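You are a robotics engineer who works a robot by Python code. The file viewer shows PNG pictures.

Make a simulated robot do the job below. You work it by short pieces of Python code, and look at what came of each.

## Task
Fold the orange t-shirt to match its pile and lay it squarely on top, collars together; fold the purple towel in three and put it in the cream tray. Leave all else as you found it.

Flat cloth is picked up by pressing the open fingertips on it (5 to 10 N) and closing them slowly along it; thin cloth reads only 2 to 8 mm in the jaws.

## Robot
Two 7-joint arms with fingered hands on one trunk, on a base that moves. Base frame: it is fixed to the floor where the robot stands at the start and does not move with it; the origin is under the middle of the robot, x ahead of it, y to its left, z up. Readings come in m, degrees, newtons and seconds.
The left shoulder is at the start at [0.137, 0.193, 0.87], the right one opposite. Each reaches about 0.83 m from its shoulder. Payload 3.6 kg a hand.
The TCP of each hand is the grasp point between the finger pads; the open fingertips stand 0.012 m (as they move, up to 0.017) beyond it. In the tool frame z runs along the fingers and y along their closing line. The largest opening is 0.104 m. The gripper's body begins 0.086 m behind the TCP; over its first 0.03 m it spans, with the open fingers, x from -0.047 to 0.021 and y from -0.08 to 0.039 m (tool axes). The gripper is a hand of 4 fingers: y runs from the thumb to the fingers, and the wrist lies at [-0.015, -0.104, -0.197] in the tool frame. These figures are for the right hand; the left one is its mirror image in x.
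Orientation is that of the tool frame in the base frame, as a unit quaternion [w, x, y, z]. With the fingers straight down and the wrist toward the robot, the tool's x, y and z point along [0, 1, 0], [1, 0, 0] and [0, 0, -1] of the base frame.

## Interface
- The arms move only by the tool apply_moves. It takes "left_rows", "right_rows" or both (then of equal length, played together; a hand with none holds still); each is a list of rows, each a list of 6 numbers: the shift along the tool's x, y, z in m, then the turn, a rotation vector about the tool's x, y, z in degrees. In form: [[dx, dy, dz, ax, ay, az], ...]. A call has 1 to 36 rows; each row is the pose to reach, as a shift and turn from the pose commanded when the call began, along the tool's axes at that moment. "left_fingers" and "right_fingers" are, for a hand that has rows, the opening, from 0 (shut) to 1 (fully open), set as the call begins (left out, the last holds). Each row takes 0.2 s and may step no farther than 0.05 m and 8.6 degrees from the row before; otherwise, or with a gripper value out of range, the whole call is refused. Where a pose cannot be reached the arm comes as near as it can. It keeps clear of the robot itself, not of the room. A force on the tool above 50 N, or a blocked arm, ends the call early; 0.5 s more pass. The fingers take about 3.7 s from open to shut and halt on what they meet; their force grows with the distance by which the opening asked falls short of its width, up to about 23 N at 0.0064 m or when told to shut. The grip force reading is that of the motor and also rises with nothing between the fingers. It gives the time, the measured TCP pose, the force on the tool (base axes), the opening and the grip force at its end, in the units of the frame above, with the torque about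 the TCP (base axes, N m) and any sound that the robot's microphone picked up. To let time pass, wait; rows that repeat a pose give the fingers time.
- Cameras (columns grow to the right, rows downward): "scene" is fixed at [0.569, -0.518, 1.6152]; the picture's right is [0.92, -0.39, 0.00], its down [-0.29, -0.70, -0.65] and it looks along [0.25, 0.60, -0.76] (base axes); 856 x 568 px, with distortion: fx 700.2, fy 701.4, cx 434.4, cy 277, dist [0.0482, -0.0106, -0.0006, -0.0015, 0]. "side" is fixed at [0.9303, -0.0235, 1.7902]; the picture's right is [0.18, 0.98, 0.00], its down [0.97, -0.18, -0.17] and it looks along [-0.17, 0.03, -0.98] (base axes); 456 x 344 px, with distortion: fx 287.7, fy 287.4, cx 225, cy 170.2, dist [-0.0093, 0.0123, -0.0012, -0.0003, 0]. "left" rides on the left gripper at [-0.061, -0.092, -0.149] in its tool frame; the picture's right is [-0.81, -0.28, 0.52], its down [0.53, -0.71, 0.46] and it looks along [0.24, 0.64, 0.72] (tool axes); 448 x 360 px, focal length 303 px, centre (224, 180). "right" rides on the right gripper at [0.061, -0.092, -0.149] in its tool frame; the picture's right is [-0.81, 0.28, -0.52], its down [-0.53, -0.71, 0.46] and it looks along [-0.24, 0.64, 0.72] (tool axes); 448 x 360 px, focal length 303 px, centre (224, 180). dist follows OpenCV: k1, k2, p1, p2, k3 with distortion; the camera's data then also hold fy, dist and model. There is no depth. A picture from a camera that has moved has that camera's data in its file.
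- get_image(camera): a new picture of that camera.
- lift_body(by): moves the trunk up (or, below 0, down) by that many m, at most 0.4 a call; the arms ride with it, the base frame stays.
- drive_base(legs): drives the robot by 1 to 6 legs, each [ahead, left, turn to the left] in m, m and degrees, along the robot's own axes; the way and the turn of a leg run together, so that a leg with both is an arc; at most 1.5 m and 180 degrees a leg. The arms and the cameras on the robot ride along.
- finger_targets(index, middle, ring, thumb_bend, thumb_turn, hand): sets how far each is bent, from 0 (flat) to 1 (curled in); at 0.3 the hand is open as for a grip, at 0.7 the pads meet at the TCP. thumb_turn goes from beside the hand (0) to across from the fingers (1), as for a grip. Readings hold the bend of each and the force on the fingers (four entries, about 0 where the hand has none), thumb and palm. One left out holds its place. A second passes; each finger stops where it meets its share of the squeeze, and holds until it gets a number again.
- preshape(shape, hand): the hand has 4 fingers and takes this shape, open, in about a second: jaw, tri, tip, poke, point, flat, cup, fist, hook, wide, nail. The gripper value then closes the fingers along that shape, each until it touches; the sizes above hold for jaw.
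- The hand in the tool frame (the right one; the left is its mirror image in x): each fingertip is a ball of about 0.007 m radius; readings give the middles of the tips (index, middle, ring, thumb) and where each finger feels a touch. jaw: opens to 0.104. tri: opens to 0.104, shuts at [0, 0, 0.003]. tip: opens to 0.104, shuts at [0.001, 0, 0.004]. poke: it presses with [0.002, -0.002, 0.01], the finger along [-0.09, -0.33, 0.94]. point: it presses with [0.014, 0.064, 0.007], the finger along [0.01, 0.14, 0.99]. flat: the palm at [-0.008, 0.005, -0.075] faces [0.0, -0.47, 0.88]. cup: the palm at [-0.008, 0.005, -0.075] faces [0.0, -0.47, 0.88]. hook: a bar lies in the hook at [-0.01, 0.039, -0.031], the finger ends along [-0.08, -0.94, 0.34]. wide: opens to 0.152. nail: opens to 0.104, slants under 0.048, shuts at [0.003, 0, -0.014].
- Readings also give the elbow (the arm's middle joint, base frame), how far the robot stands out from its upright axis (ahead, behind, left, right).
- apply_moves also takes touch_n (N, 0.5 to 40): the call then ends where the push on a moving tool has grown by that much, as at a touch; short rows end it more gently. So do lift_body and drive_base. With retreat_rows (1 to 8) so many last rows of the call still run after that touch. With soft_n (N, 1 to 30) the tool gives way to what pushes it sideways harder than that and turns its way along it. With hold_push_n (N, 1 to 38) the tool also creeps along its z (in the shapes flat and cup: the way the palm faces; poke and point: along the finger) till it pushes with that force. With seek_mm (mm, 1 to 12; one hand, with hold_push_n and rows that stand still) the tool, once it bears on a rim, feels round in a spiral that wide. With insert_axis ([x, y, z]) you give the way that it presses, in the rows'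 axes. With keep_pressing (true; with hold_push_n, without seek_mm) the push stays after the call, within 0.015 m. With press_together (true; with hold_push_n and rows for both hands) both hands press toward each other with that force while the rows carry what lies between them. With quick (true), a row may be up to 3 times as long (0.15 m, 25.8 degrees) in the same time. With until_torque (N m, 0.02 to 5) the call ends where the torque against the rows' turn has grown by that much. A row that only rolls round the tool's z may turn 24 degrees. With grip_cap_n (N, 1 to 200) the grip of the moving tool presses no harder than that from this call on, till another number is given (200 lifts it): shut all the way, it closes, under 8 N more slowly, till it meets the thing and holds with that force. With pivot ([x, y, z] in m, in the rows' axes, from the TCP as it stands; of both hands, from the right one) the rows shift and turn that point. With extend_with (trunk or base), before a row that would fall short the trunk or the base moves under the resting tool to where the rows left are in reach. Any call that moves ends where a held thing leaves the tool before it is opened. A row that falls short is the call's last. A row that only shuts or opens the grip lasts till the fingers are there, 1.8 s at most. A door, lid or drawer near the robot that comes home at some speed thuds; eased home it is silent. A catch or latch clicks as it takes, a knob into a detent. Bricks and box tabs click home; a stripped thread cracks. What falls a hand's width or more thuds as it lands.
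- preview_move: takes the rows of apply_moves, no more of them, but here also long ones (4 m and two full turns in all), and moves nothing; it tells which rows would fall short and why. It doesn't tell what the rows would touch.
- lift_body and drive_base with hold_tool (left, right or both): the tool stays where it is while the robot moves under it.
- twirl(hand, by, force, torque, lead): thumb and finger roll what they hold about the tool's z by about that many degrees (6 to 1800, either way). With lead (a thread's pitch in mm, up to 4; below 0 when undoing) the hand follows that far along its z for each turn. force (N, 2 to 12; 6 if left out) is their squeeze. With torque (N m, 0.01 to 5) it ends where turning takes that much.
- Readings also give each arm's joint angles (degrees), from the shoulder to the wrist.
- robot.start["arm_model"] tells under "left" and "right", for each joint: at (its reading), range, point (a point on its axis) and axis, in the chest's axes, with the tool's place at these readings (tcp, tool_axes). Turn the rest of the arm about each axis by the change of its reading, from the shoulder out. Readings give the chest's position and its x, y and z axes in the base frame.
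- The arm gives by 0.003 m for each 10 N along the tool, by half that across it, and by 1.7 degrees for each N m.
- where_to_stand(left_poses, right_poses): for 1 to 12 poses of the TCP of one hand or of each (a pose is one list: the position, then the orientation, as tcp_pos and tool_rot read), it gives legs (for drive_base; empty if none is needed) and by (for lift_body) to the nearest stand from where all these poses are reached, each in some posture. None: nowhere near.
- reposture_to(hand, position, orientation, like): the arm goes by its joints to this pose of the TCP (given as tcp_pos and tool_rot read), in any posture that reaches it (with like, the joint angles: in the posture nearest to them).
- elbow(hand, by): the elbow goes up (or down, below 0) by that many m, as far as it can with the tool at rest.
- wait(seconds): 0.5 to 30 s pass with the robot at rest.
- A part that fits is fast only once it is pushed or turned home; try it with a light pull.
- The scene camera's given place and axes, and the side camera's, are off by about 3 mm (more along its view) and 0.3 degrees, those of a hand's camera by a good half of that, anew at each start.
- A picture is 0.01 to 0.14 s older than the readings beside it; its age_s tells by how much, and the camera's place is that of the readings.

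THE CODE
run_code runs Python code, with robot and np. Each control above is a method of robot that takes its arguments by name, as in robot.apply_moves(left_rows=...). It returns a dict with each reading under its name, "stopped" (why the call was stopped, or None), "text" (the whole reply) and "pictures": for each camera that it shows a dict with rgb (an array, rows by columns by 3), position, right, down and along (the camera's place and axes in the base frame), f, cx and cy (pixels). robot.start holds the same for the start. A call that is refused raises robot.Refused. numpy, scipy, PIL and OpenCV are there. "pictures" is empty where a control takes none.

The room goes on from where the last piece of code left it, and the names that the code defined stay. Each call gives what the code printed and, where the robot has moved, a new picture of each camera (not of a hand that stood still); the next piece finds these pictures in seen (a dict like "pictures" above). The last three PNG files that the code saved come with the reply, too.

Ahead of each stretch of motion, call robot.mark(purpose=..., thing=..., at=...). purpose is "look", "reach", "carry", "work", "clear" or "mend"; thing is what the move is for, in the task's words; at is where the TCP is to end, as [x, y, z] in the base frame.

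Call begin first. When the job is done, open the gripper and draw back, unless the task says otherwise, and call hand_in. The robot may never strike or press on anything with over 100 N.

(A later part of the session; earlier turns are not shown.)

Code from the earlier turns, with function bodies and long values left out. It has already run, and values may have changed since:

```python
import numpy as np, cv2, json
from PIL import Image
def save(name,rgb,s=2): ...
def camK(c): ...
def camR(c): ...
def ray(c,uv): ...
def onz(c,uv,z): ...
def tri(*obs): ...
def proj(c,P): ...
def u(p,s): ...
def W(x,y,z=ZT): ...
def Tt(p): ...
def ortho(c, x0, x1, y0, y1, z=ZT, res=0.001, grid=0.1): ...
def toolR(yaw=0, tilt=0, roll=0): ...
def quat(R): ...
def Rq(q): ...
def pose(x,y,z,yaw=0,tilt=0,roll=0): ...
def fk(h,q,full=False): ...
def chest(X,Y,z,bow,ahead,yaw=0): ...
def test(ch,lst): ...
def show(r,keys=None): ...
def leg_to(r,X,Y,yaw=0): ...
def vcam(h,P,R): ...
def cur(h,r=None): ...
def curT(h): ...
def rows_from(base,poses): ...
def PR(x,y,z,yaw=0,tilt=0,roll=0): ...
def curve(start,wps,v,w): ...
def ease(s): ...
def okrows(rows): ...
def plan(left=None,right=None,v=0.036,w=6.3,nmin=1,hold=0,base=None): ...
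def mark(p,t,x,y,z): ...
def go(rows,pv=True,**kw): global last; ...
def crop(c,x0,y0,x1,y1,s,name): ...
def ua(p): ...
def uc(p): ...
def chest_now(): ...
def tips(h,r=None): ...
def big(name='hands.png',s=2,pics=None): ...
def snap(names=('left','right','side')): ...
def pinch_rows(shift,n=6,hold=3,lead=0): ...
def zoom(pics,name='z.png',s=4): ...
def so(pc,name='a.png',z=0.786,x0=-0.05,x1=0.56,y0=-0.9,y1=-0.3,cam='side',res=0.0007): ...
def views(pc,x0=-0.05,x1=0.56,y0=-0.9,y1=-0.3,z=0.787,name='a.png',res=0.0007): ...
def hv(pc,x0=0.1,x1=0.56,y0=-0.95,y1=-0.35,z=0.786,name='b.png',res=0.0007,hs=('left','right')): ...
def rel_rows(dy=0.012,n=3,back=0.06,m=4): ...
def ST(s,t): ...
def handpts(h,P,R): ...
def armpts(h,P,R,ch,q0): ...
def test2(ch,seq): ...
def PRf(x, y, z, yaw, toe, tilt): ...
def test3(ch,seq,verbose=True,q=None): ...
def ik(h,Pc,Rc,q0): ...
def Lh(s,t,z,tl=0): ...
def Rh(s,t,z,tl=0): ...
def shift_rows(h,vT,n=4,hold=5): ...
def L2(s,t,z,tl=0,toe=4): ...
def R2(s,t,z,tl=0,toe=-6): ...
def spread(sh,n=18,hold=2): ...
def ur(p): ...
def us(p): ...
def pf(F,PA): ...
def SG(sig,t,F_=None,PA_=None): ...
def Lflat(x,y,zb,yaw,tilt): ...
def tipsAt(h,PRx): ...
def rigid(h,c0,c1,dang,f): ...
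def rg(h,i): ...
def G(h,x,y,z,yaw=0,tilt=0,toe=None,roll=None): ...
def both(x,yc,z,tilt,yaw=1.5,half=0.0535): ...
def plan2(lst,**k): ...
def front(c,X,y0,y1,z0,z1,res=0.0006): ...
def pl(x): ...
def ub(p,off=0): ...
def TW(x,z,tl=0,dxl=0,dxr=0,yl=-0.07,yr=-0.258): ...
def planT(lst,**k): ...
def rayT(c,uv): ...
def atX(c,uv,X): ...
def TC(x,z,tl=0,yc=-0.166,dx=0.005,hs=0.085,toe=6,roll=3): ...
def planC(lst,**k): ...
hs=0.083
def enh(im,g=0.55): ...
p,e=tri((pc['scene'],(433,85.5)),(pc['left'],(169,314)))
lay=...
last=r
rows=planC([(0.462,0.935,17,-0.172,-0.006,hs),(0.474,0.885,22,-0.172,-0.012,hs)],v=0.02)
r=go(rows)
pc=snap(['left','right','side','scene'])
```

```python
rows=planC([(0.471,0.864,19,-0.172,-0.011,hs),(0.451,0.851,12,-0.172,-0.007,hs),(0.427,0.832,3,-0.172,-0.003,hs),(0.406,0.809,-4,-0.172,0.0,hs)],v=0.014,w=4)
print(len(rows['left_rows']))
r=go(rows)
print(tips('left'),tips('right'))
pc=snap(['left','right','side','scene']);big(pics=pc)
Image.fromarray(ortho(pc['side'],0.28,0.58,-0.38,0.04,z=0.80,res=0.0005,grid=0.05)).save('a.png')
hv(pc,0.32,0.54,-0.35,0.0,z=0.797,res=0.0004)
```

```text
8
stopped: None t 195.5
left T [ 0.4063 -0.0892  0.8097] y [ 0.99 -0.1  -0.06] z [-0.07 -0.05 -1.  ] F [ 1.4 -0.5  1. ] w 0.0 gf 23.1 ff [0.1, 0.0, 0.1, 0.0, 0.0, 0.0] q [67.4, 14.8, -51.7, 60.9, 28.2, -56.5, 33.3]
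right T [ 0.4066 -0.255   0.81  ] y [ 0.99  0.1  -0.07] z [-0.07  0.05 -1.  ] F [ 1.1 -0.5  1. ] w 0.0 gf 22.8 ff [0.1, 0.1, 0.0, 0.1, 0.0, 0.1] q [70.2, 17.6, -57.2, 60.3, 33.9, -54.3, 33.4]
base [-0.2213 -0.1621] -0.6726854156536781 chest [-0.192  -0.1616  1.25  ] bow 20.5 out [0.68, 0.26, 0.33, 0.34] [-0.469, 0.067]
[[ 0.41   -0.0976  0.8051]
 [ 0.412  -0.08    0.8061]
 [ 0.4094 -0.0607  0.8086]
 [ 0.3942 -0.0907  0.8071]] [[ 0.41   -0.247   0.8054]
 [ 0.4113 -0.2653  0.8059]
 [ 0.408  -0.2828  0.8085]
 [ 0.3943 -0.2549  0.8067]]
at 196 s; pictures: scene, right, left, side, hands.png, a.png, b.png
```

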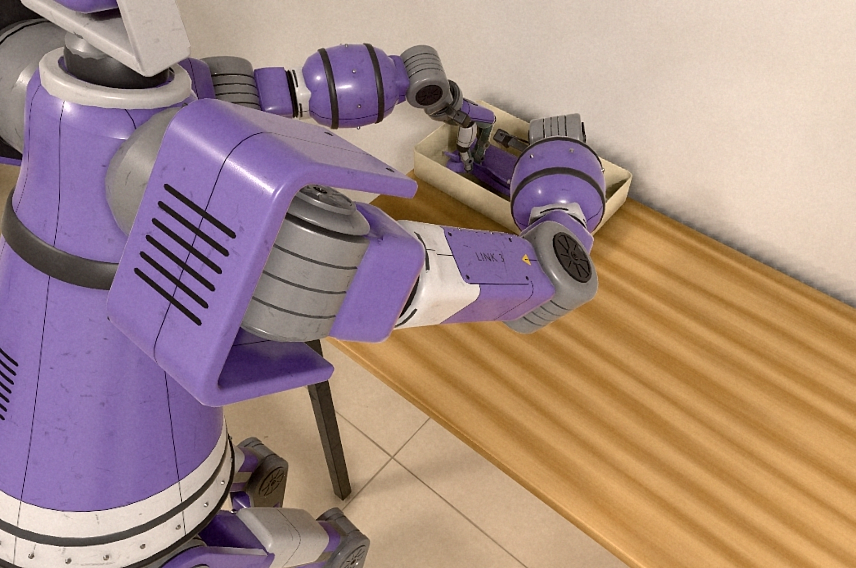

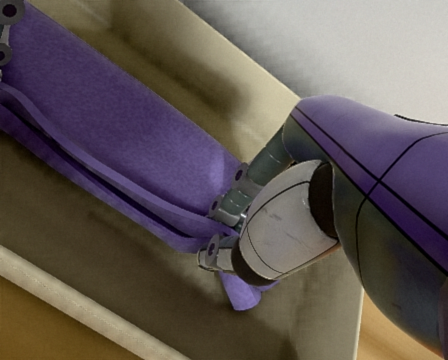

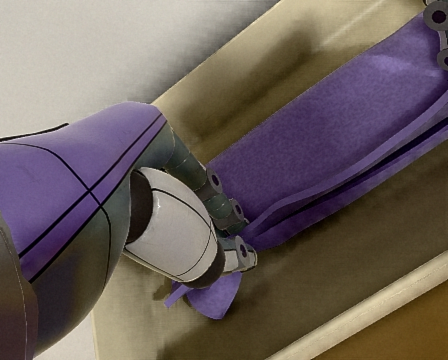

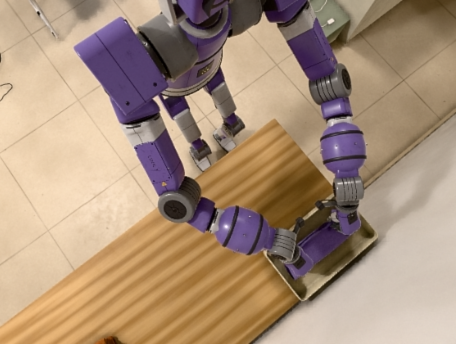

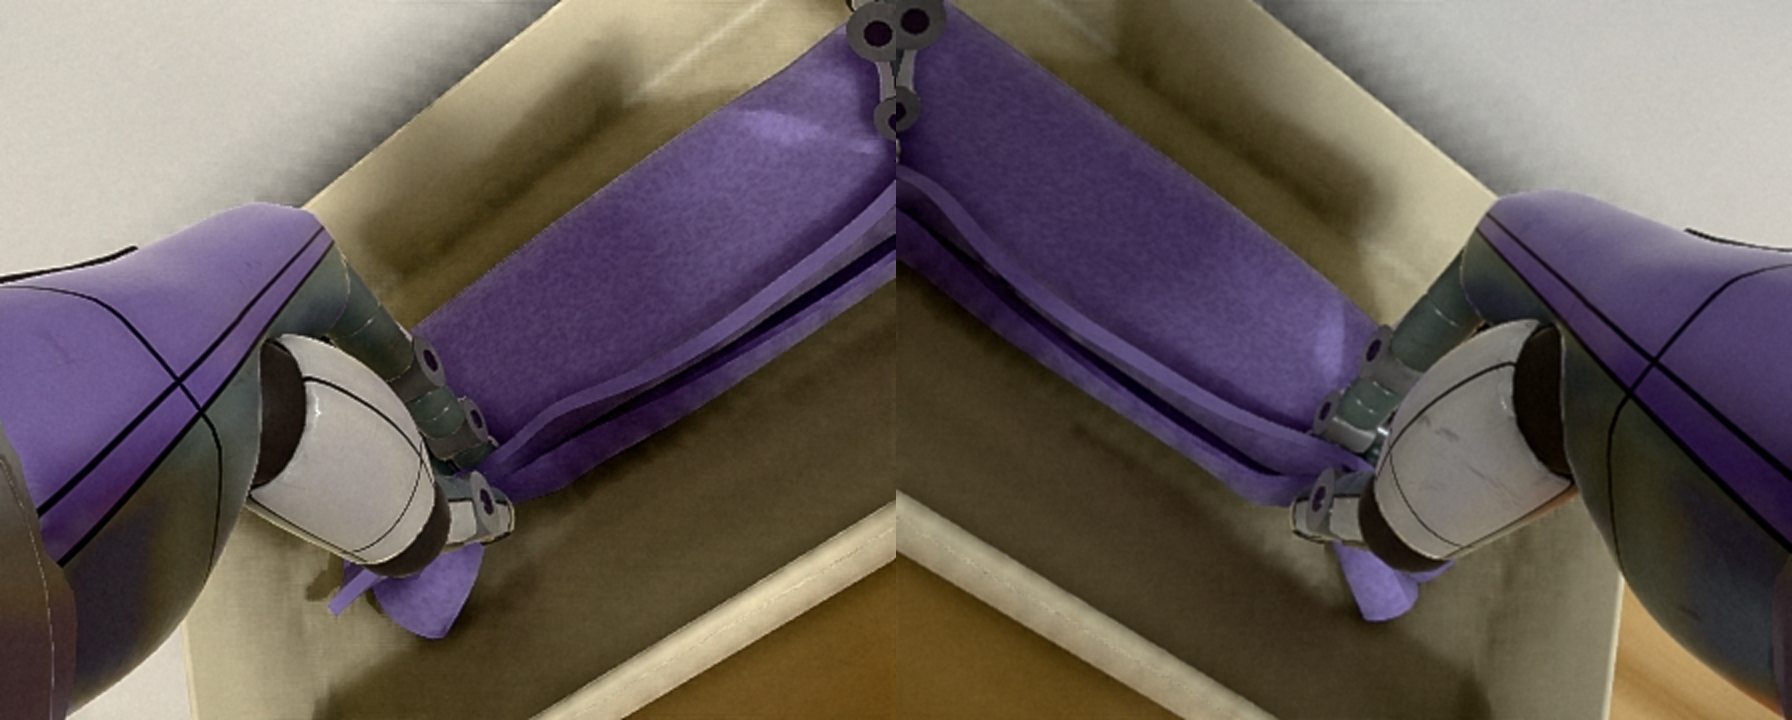

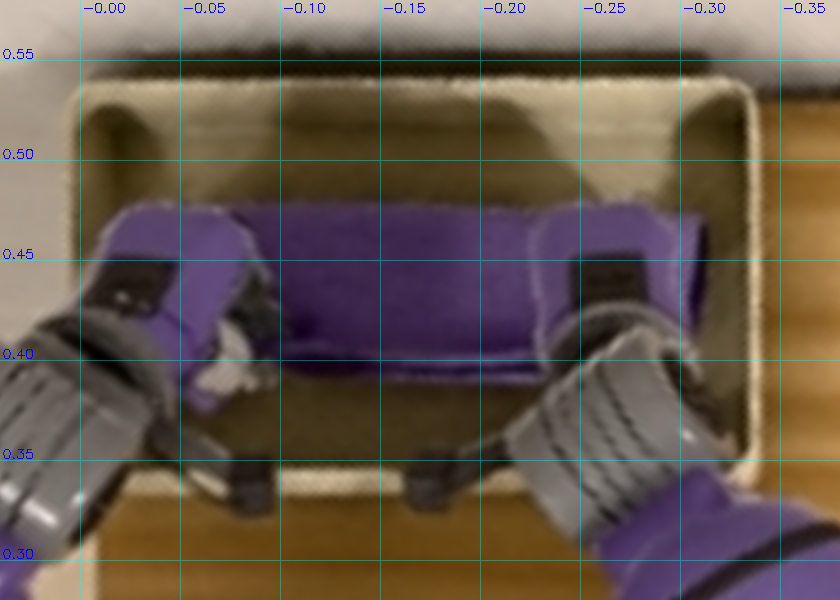

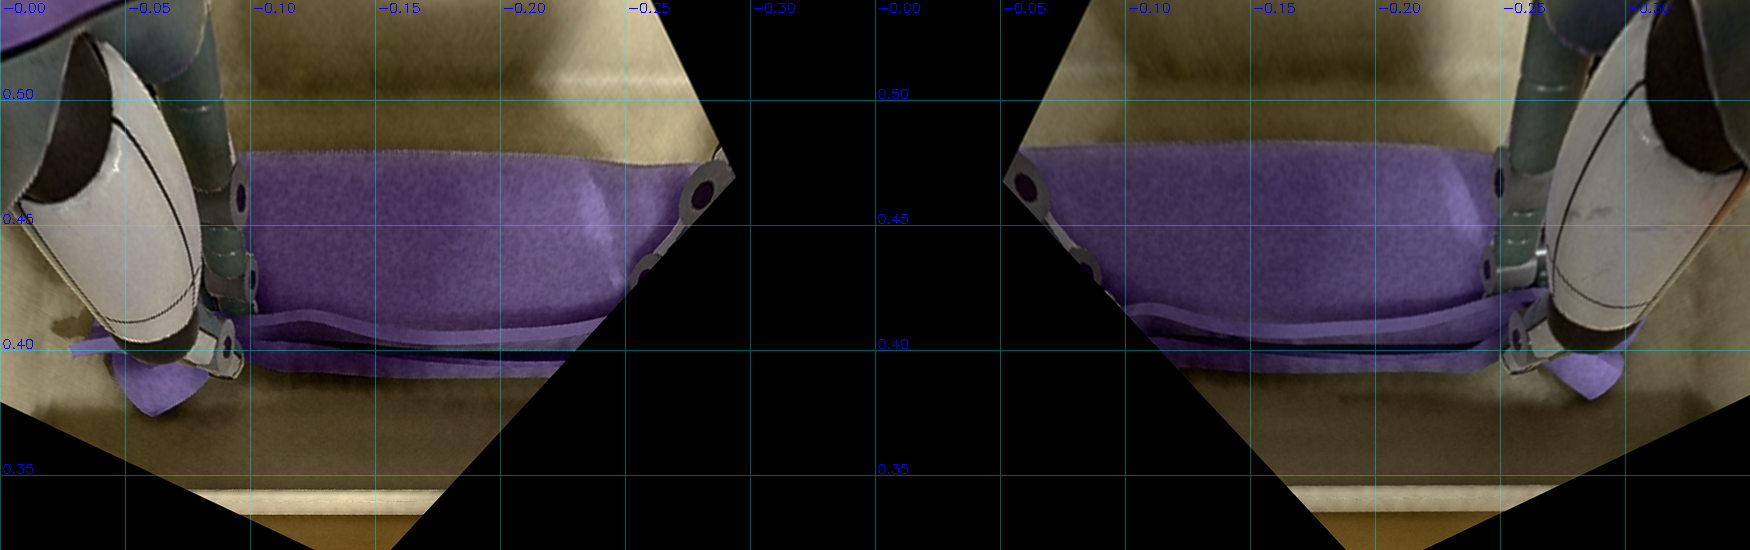

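```python
mark('clear','purple towel and cream tray',0.39,-0.089,0.91)
rr=[[0,-0.002,-0.001,0,0,0],[0,-0.005,-0.002,0,0,0],[0,-0.008,-0.004,0,0,0],[0,-0.009,-0.006,0,0,0],[0,-0.009,-0.008,0,0,0]]
out={}
for h in ('left','right'):
    P,R=cur(h);up=R.T@np.array([0,0,1.]);b=np.array(rr[-1][:3])
    out[h+'_rows']=rr+[[float(a) for a in b+up*d]+[0,0,0] for d in (0.006,0.018,0.036,0.058,0.078,0.09)]
r=go(out,left_fingers=0.28,right_fingers=0.28)
pc=snap(['left','right','side','scene']);big(pics=pc)
Image.fromarray(ortho(pc['side'],0.28,0.58,-0.38,0.04,z=0.80,res=0.0005,grid=0.05)).save('a.png')
hv(pc,0.32,0.54,-0.35,0.0,z=0.8,res=0.0004)
```

```text
stopped: None t 198.1
left T [ 0.3975 -0.0874  0.9072] y [ 0.99 -0.1  -0.06] z [-0.07 -0.05 -1.  ] F [ 0.2  0.1 -0.5] w 0.0301 gf 0.0 ff [0.0, 0.1, 0.0, 0.0, 0.0, 0.0] q [71.0, 19.5, -48.3, 77.3, 31.0, -72.7, 35.5]
right T [ 0.3974 -0.257   0.9078] y [ 0.99  0.1  -0.07] z [-0.07  0.05 -1.  ] F [ 0.2 -0.7 -0.1] w 0.0307 gf 0.1 ff [0.0, 0.0, 0.1, 0.1, 0.0, 0.1] q [74.9, 23.6, -55.0, 77.0, 37.4, -69.4, 37.0]
base [-0.2214 -0.162 ] -0.6726854156536781 chest [-0.1923 -0.1615  1.2503] bow 20.5 out [0.68, 0.26, 0.36, 0.38] [-0.469, 0.067]
at 198 s; pictures: scene, right, left, side, hands.png, a.png, b.png
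```

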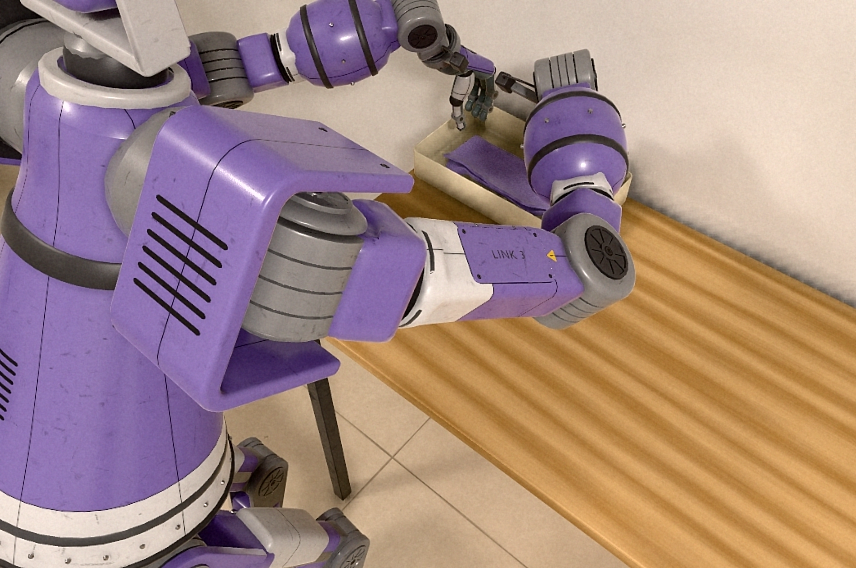

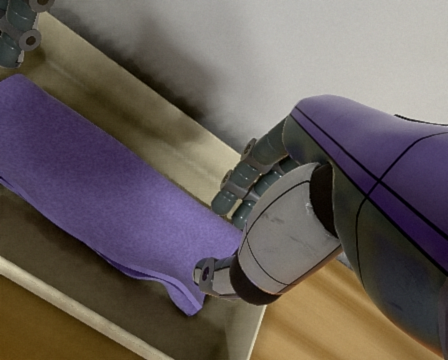

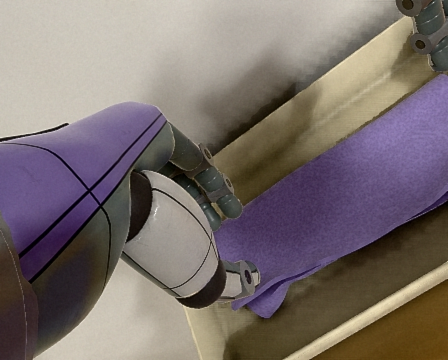

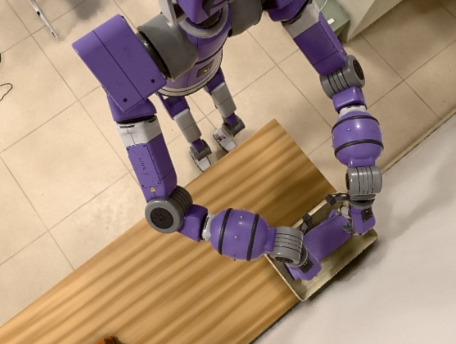

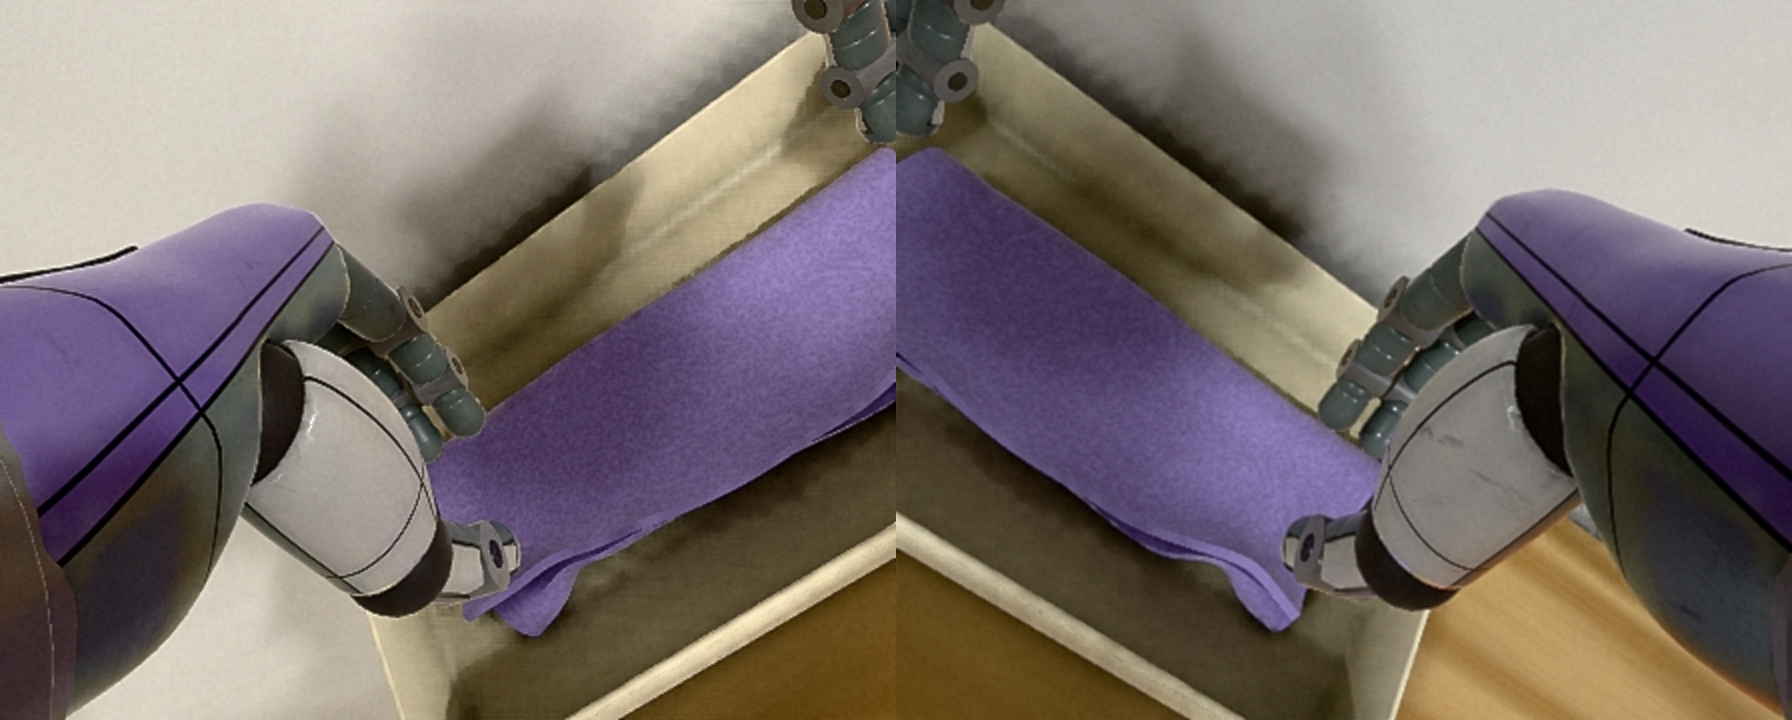

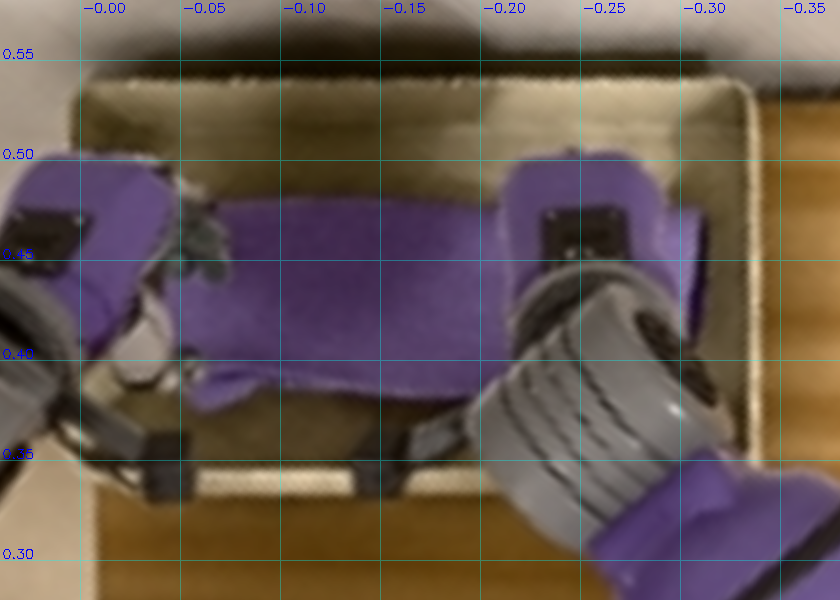

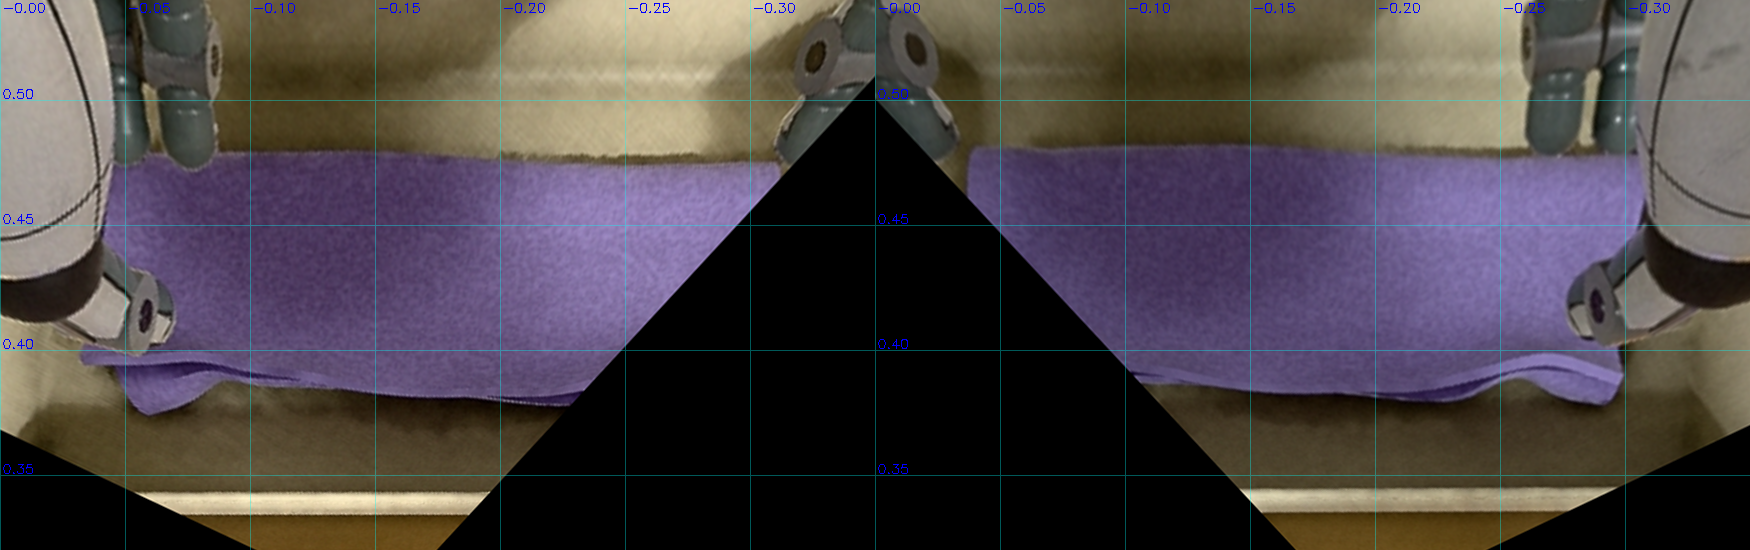

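```python
mark('clear','cream tray',0.19,-0.04,0.97)
wp=[(0.36,0.94,0,-0.172,0,0.09,5),(0.28,0.962,8,-0.172,0,0.11,3),(0.19,0.97,15,-0.172,0,0.13,0)]
print(test3(chest_now(),[TC(*a) for a in wp]))
rows=planC(wp,v=0.03)
print(len(rows['left_rows']))
r=go(rows,left_fingers=1,right_fingers=1)
pc=snap(['left','right','side','scene']);big(pics=pc)
Image.fromarray(ortho(pc['side'],-0.03,0.58,-1.22,0.06,z=0.80,res=0.0008,grid=0.1)).save('a.png')
crop(pc['scene'],380,70,660,280,4,'c.png')
```

```text
L [ 80.  33. -66.  95.  37. -72.  54.] 0.000 43 R [ 81.  35. -67.  95.  39. -70.  53.] 0.000 45 clear 0.046 (7, 7)
L [ 79.  46. -73. 122.  26. -77.  73.] 0.000 22 R [ 78.  48. -72. 122.  27. -75.  70.] 0.000 22 clear 0.080 (7, 7)
L [ 65.  54. -71. 144.   8. -88.  81.] 0.000  0 R [ 63.  58. -69. 144.  10. -83.  80.] 0.000  0 clear 0.110 (7, 7)
[0.    0.025 0.046]
8
stopped: None t 200.2
left T [ 0.1909 -0.0417  0.9708] y [ 0.97 -0.    0.26] z [ 0.26 -0.06 -0.96] F [ 0.3  0.5 -0.5] w 0.0967 gf 0.1 ff [0.0, 0.0, 0.1, 0.0, 0.0, 0.1] q [44.3, 46.1, -47.6, 144.0, 5.6, -89.8, 64.3]
right T [ 0.191  -0.3006  0.969 ] y [ 0.97 -0.01  0.26] z [ 0.26  0.05 -0.96] F [-0.  -0.2 -0.2] w 0.098 gf 0.1 ff [0.0, 0.1, 0.1, 0.0, 0.1, 0.1] q [49.9, 52.8, -53.6, 143.9, 8.1, -85.8, 70.2]
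base [-0.2214 -0.162 ] -0.6726854156536781 chest [-0.1918 -0.1614  1.2493] bow 20.6 out [0.48, 0.26, 0.48, 0.5] [-0.469, 0.067]
at 201 s; pictures: scene, right, left, side, hands.png, a.png, c.png
```

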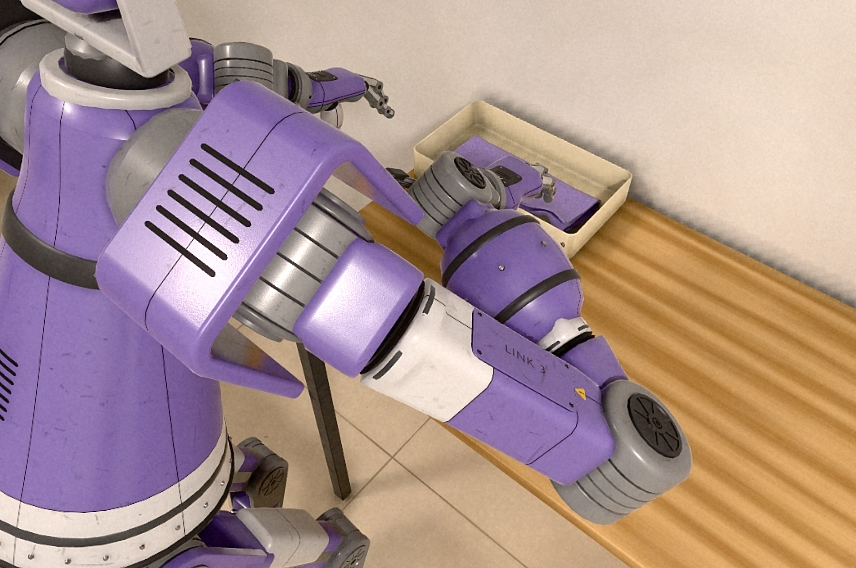

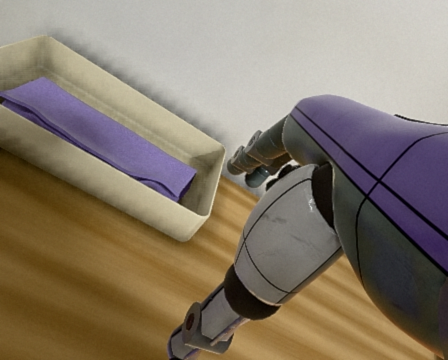

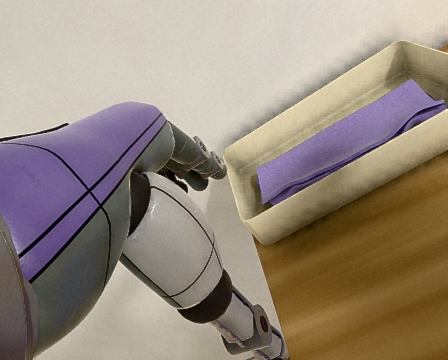

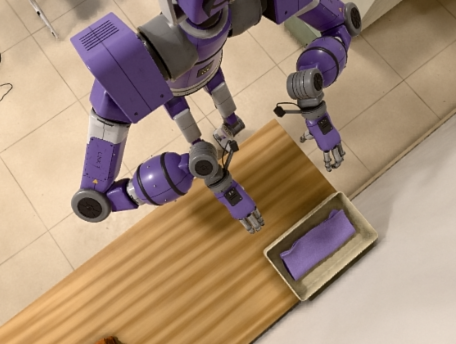

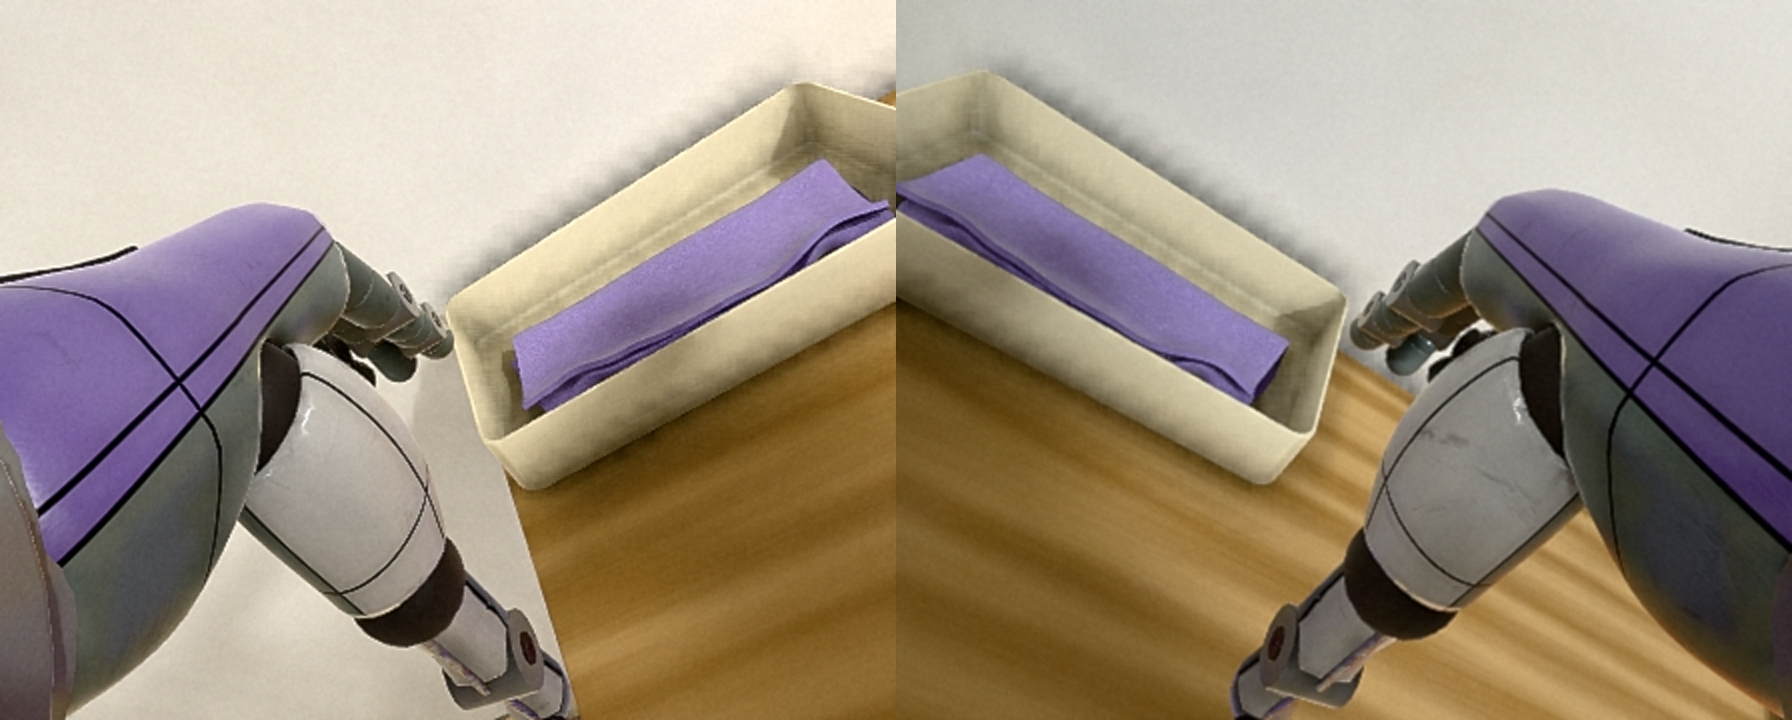

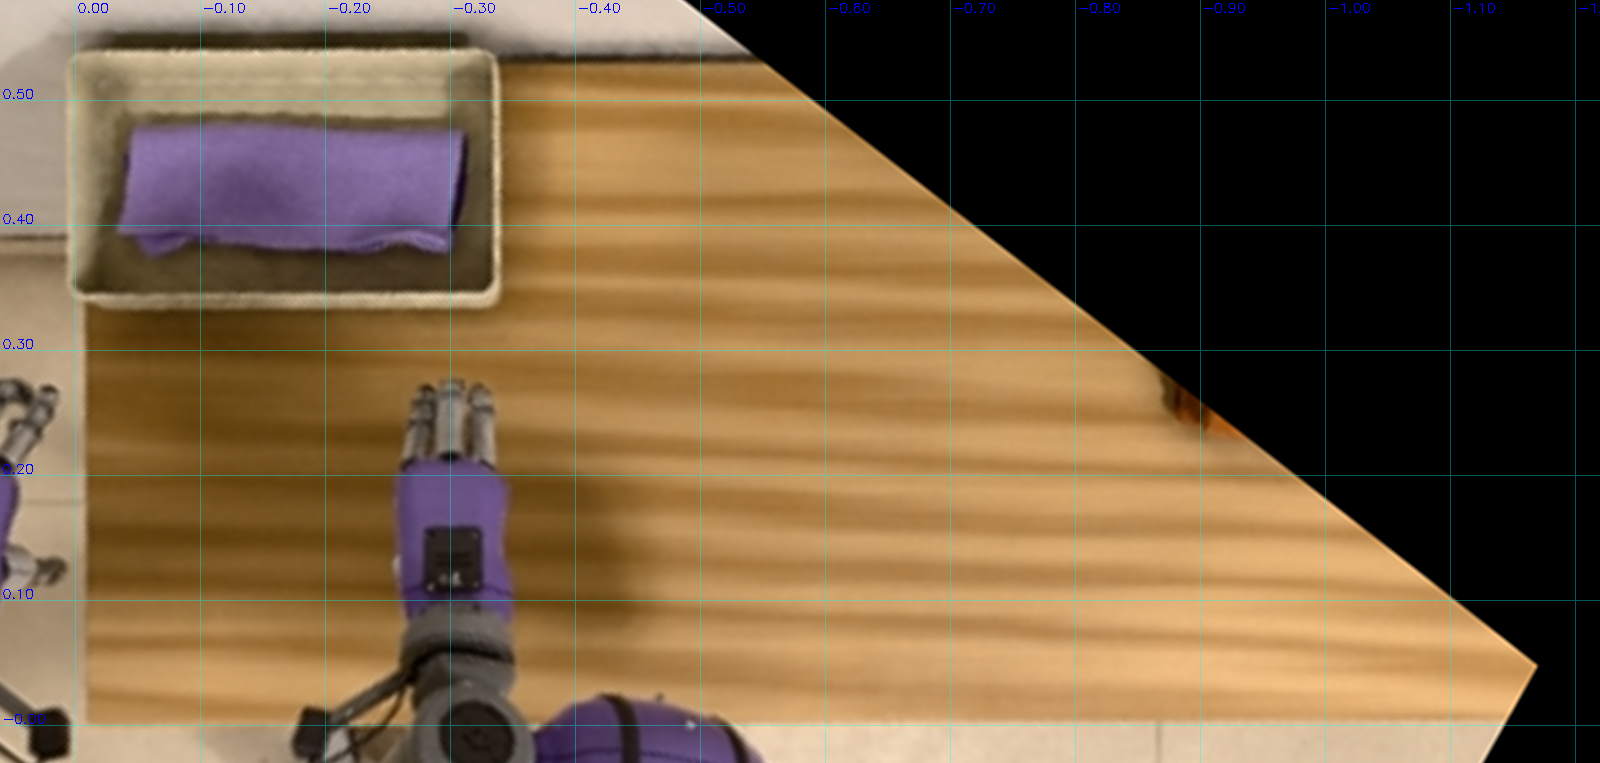

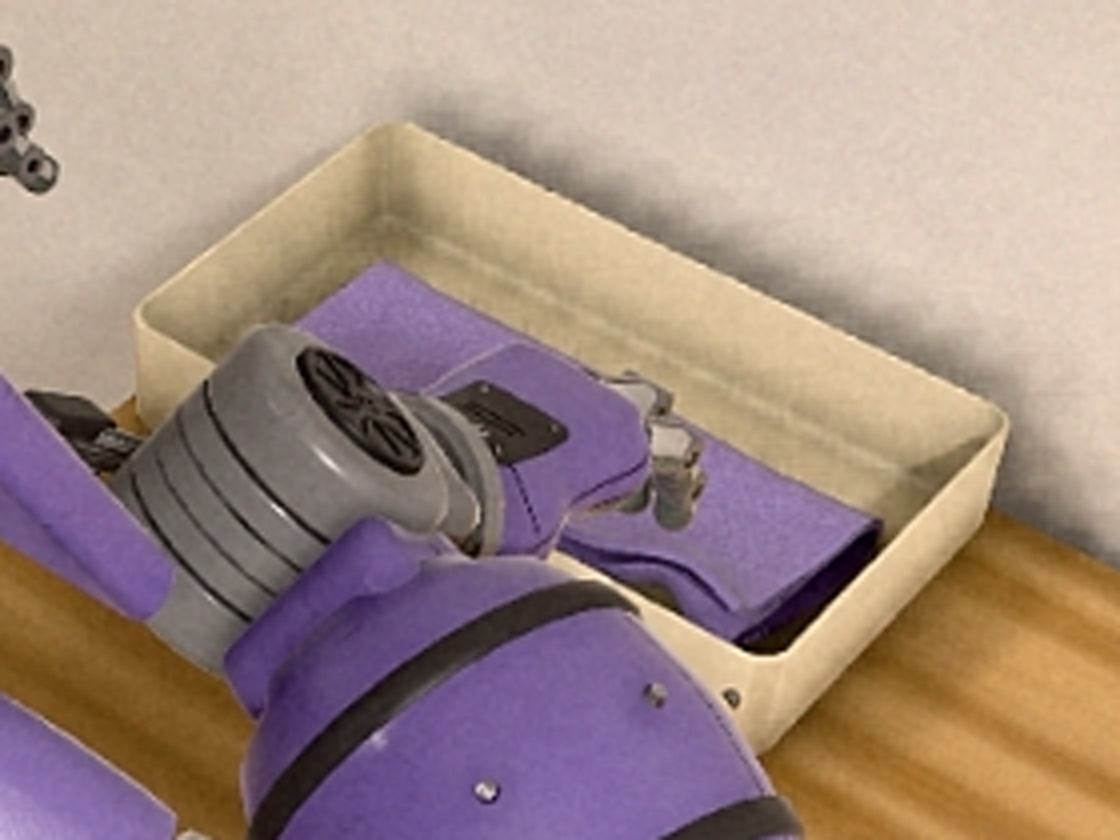

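```python
st=robot.start['pictures']
def both(a,b,box,s):
    x0,y0,x1,y1=box
    return np.hstack([cv2.resize(np.asarray(c['rgb'])[y0:y1,x0:x1].astype(np.uint8),None,fx=s,fy=s,interpolation=cv2.INTER_CUBIC) for c in (a,b)])
Image.fromarray(both(st['side'],pc['side'],(0,0,456,344),2)).save('a.png')
Image.fromarray(np.vstack([front(pc[h],0.39,-0.34,0.0,0.77,0.86,res=0.0003) for h in ('left','right')])).save('b.png')
Image.fromarray(np.hstack([cv2.resize(np.asarray(pc['left']['rgb'])[60:220,240:448].astype(np.uint8),None,fx=4.5,fy=4.5,interpolation=cv2.INTER_CUBIC),cv2.resize(np.asarray(pc['right']['rgb'])[60:220,0:208].astype(np.uint8),None,fx=4.5,fy=4.5,interpolation=cv2.INTER_CUBIC)])).save('c.png')
```

```text
at 201 s; pictures: a.png, b.png, c.png
```

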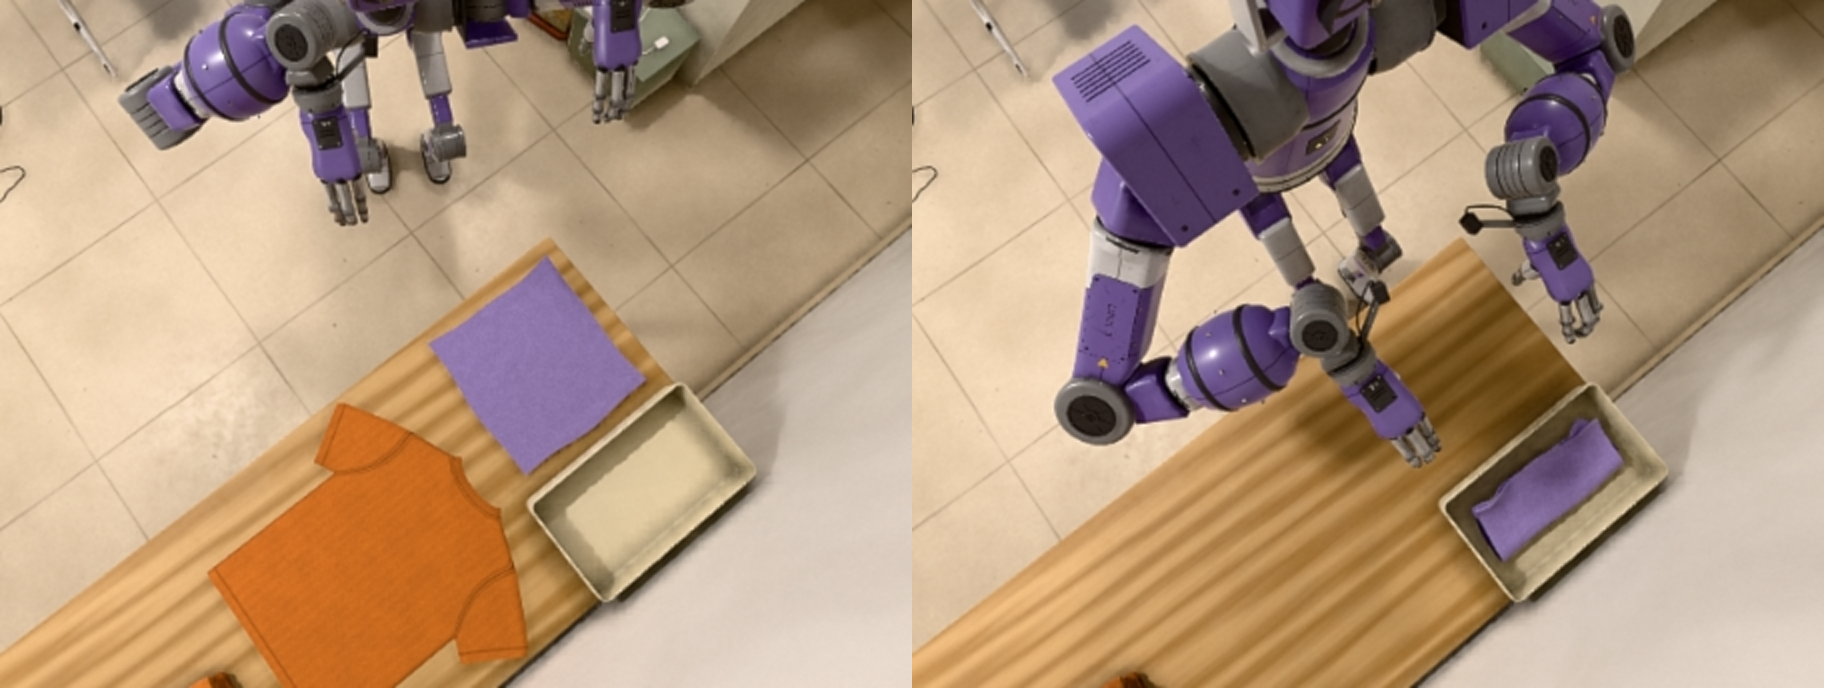

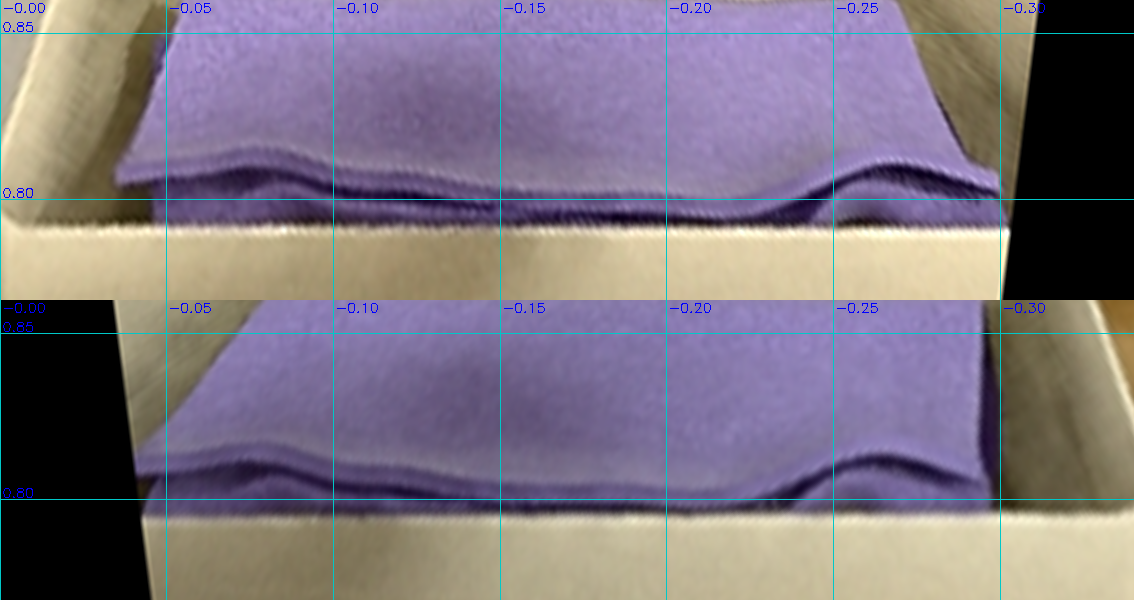

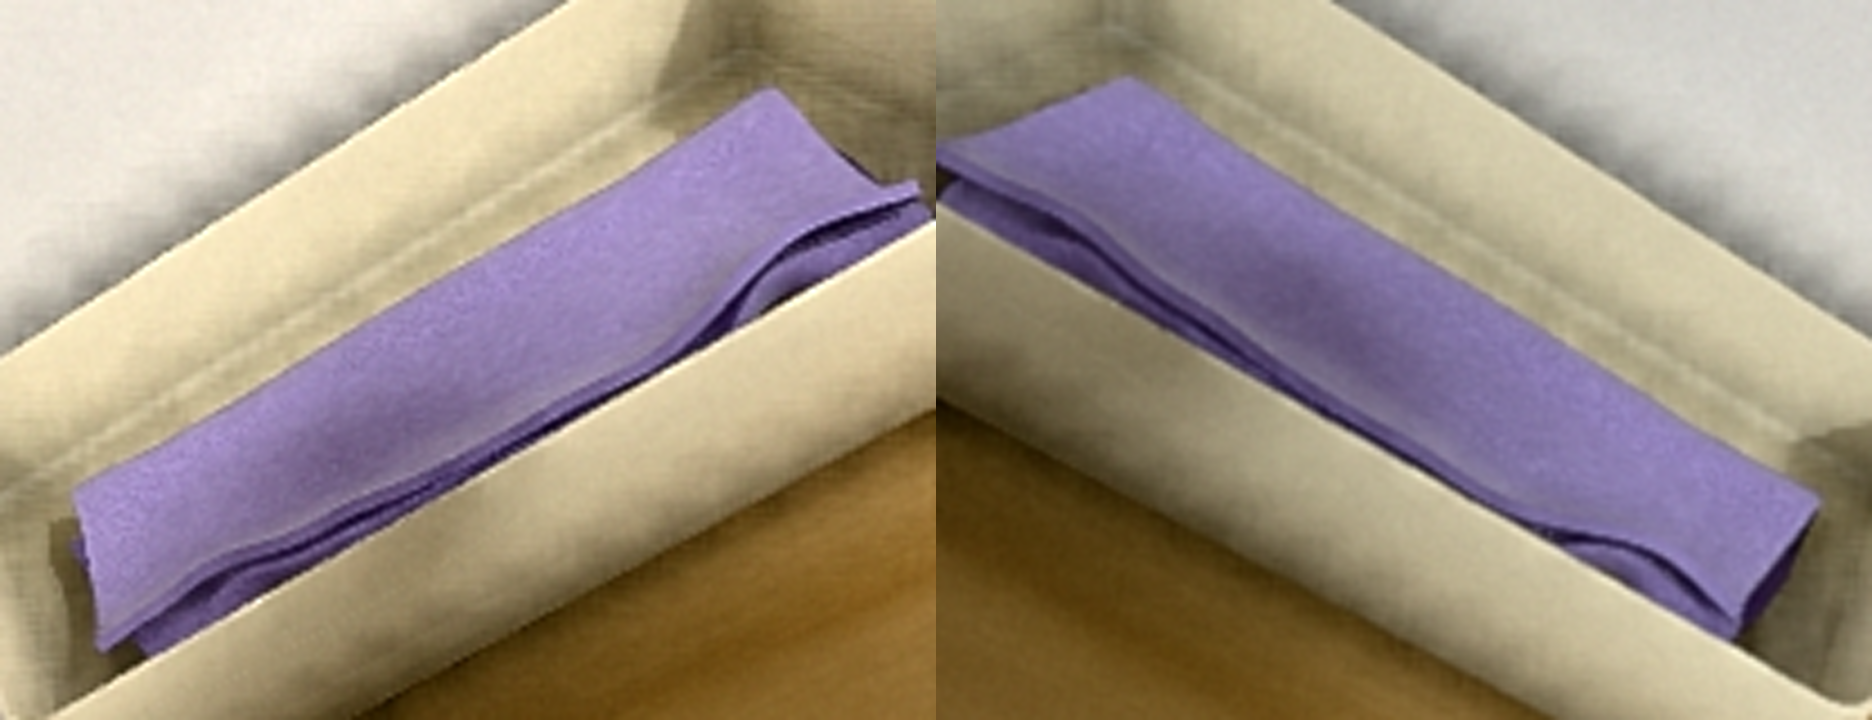

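Request:
hand_in()

```text
Handed in.
```

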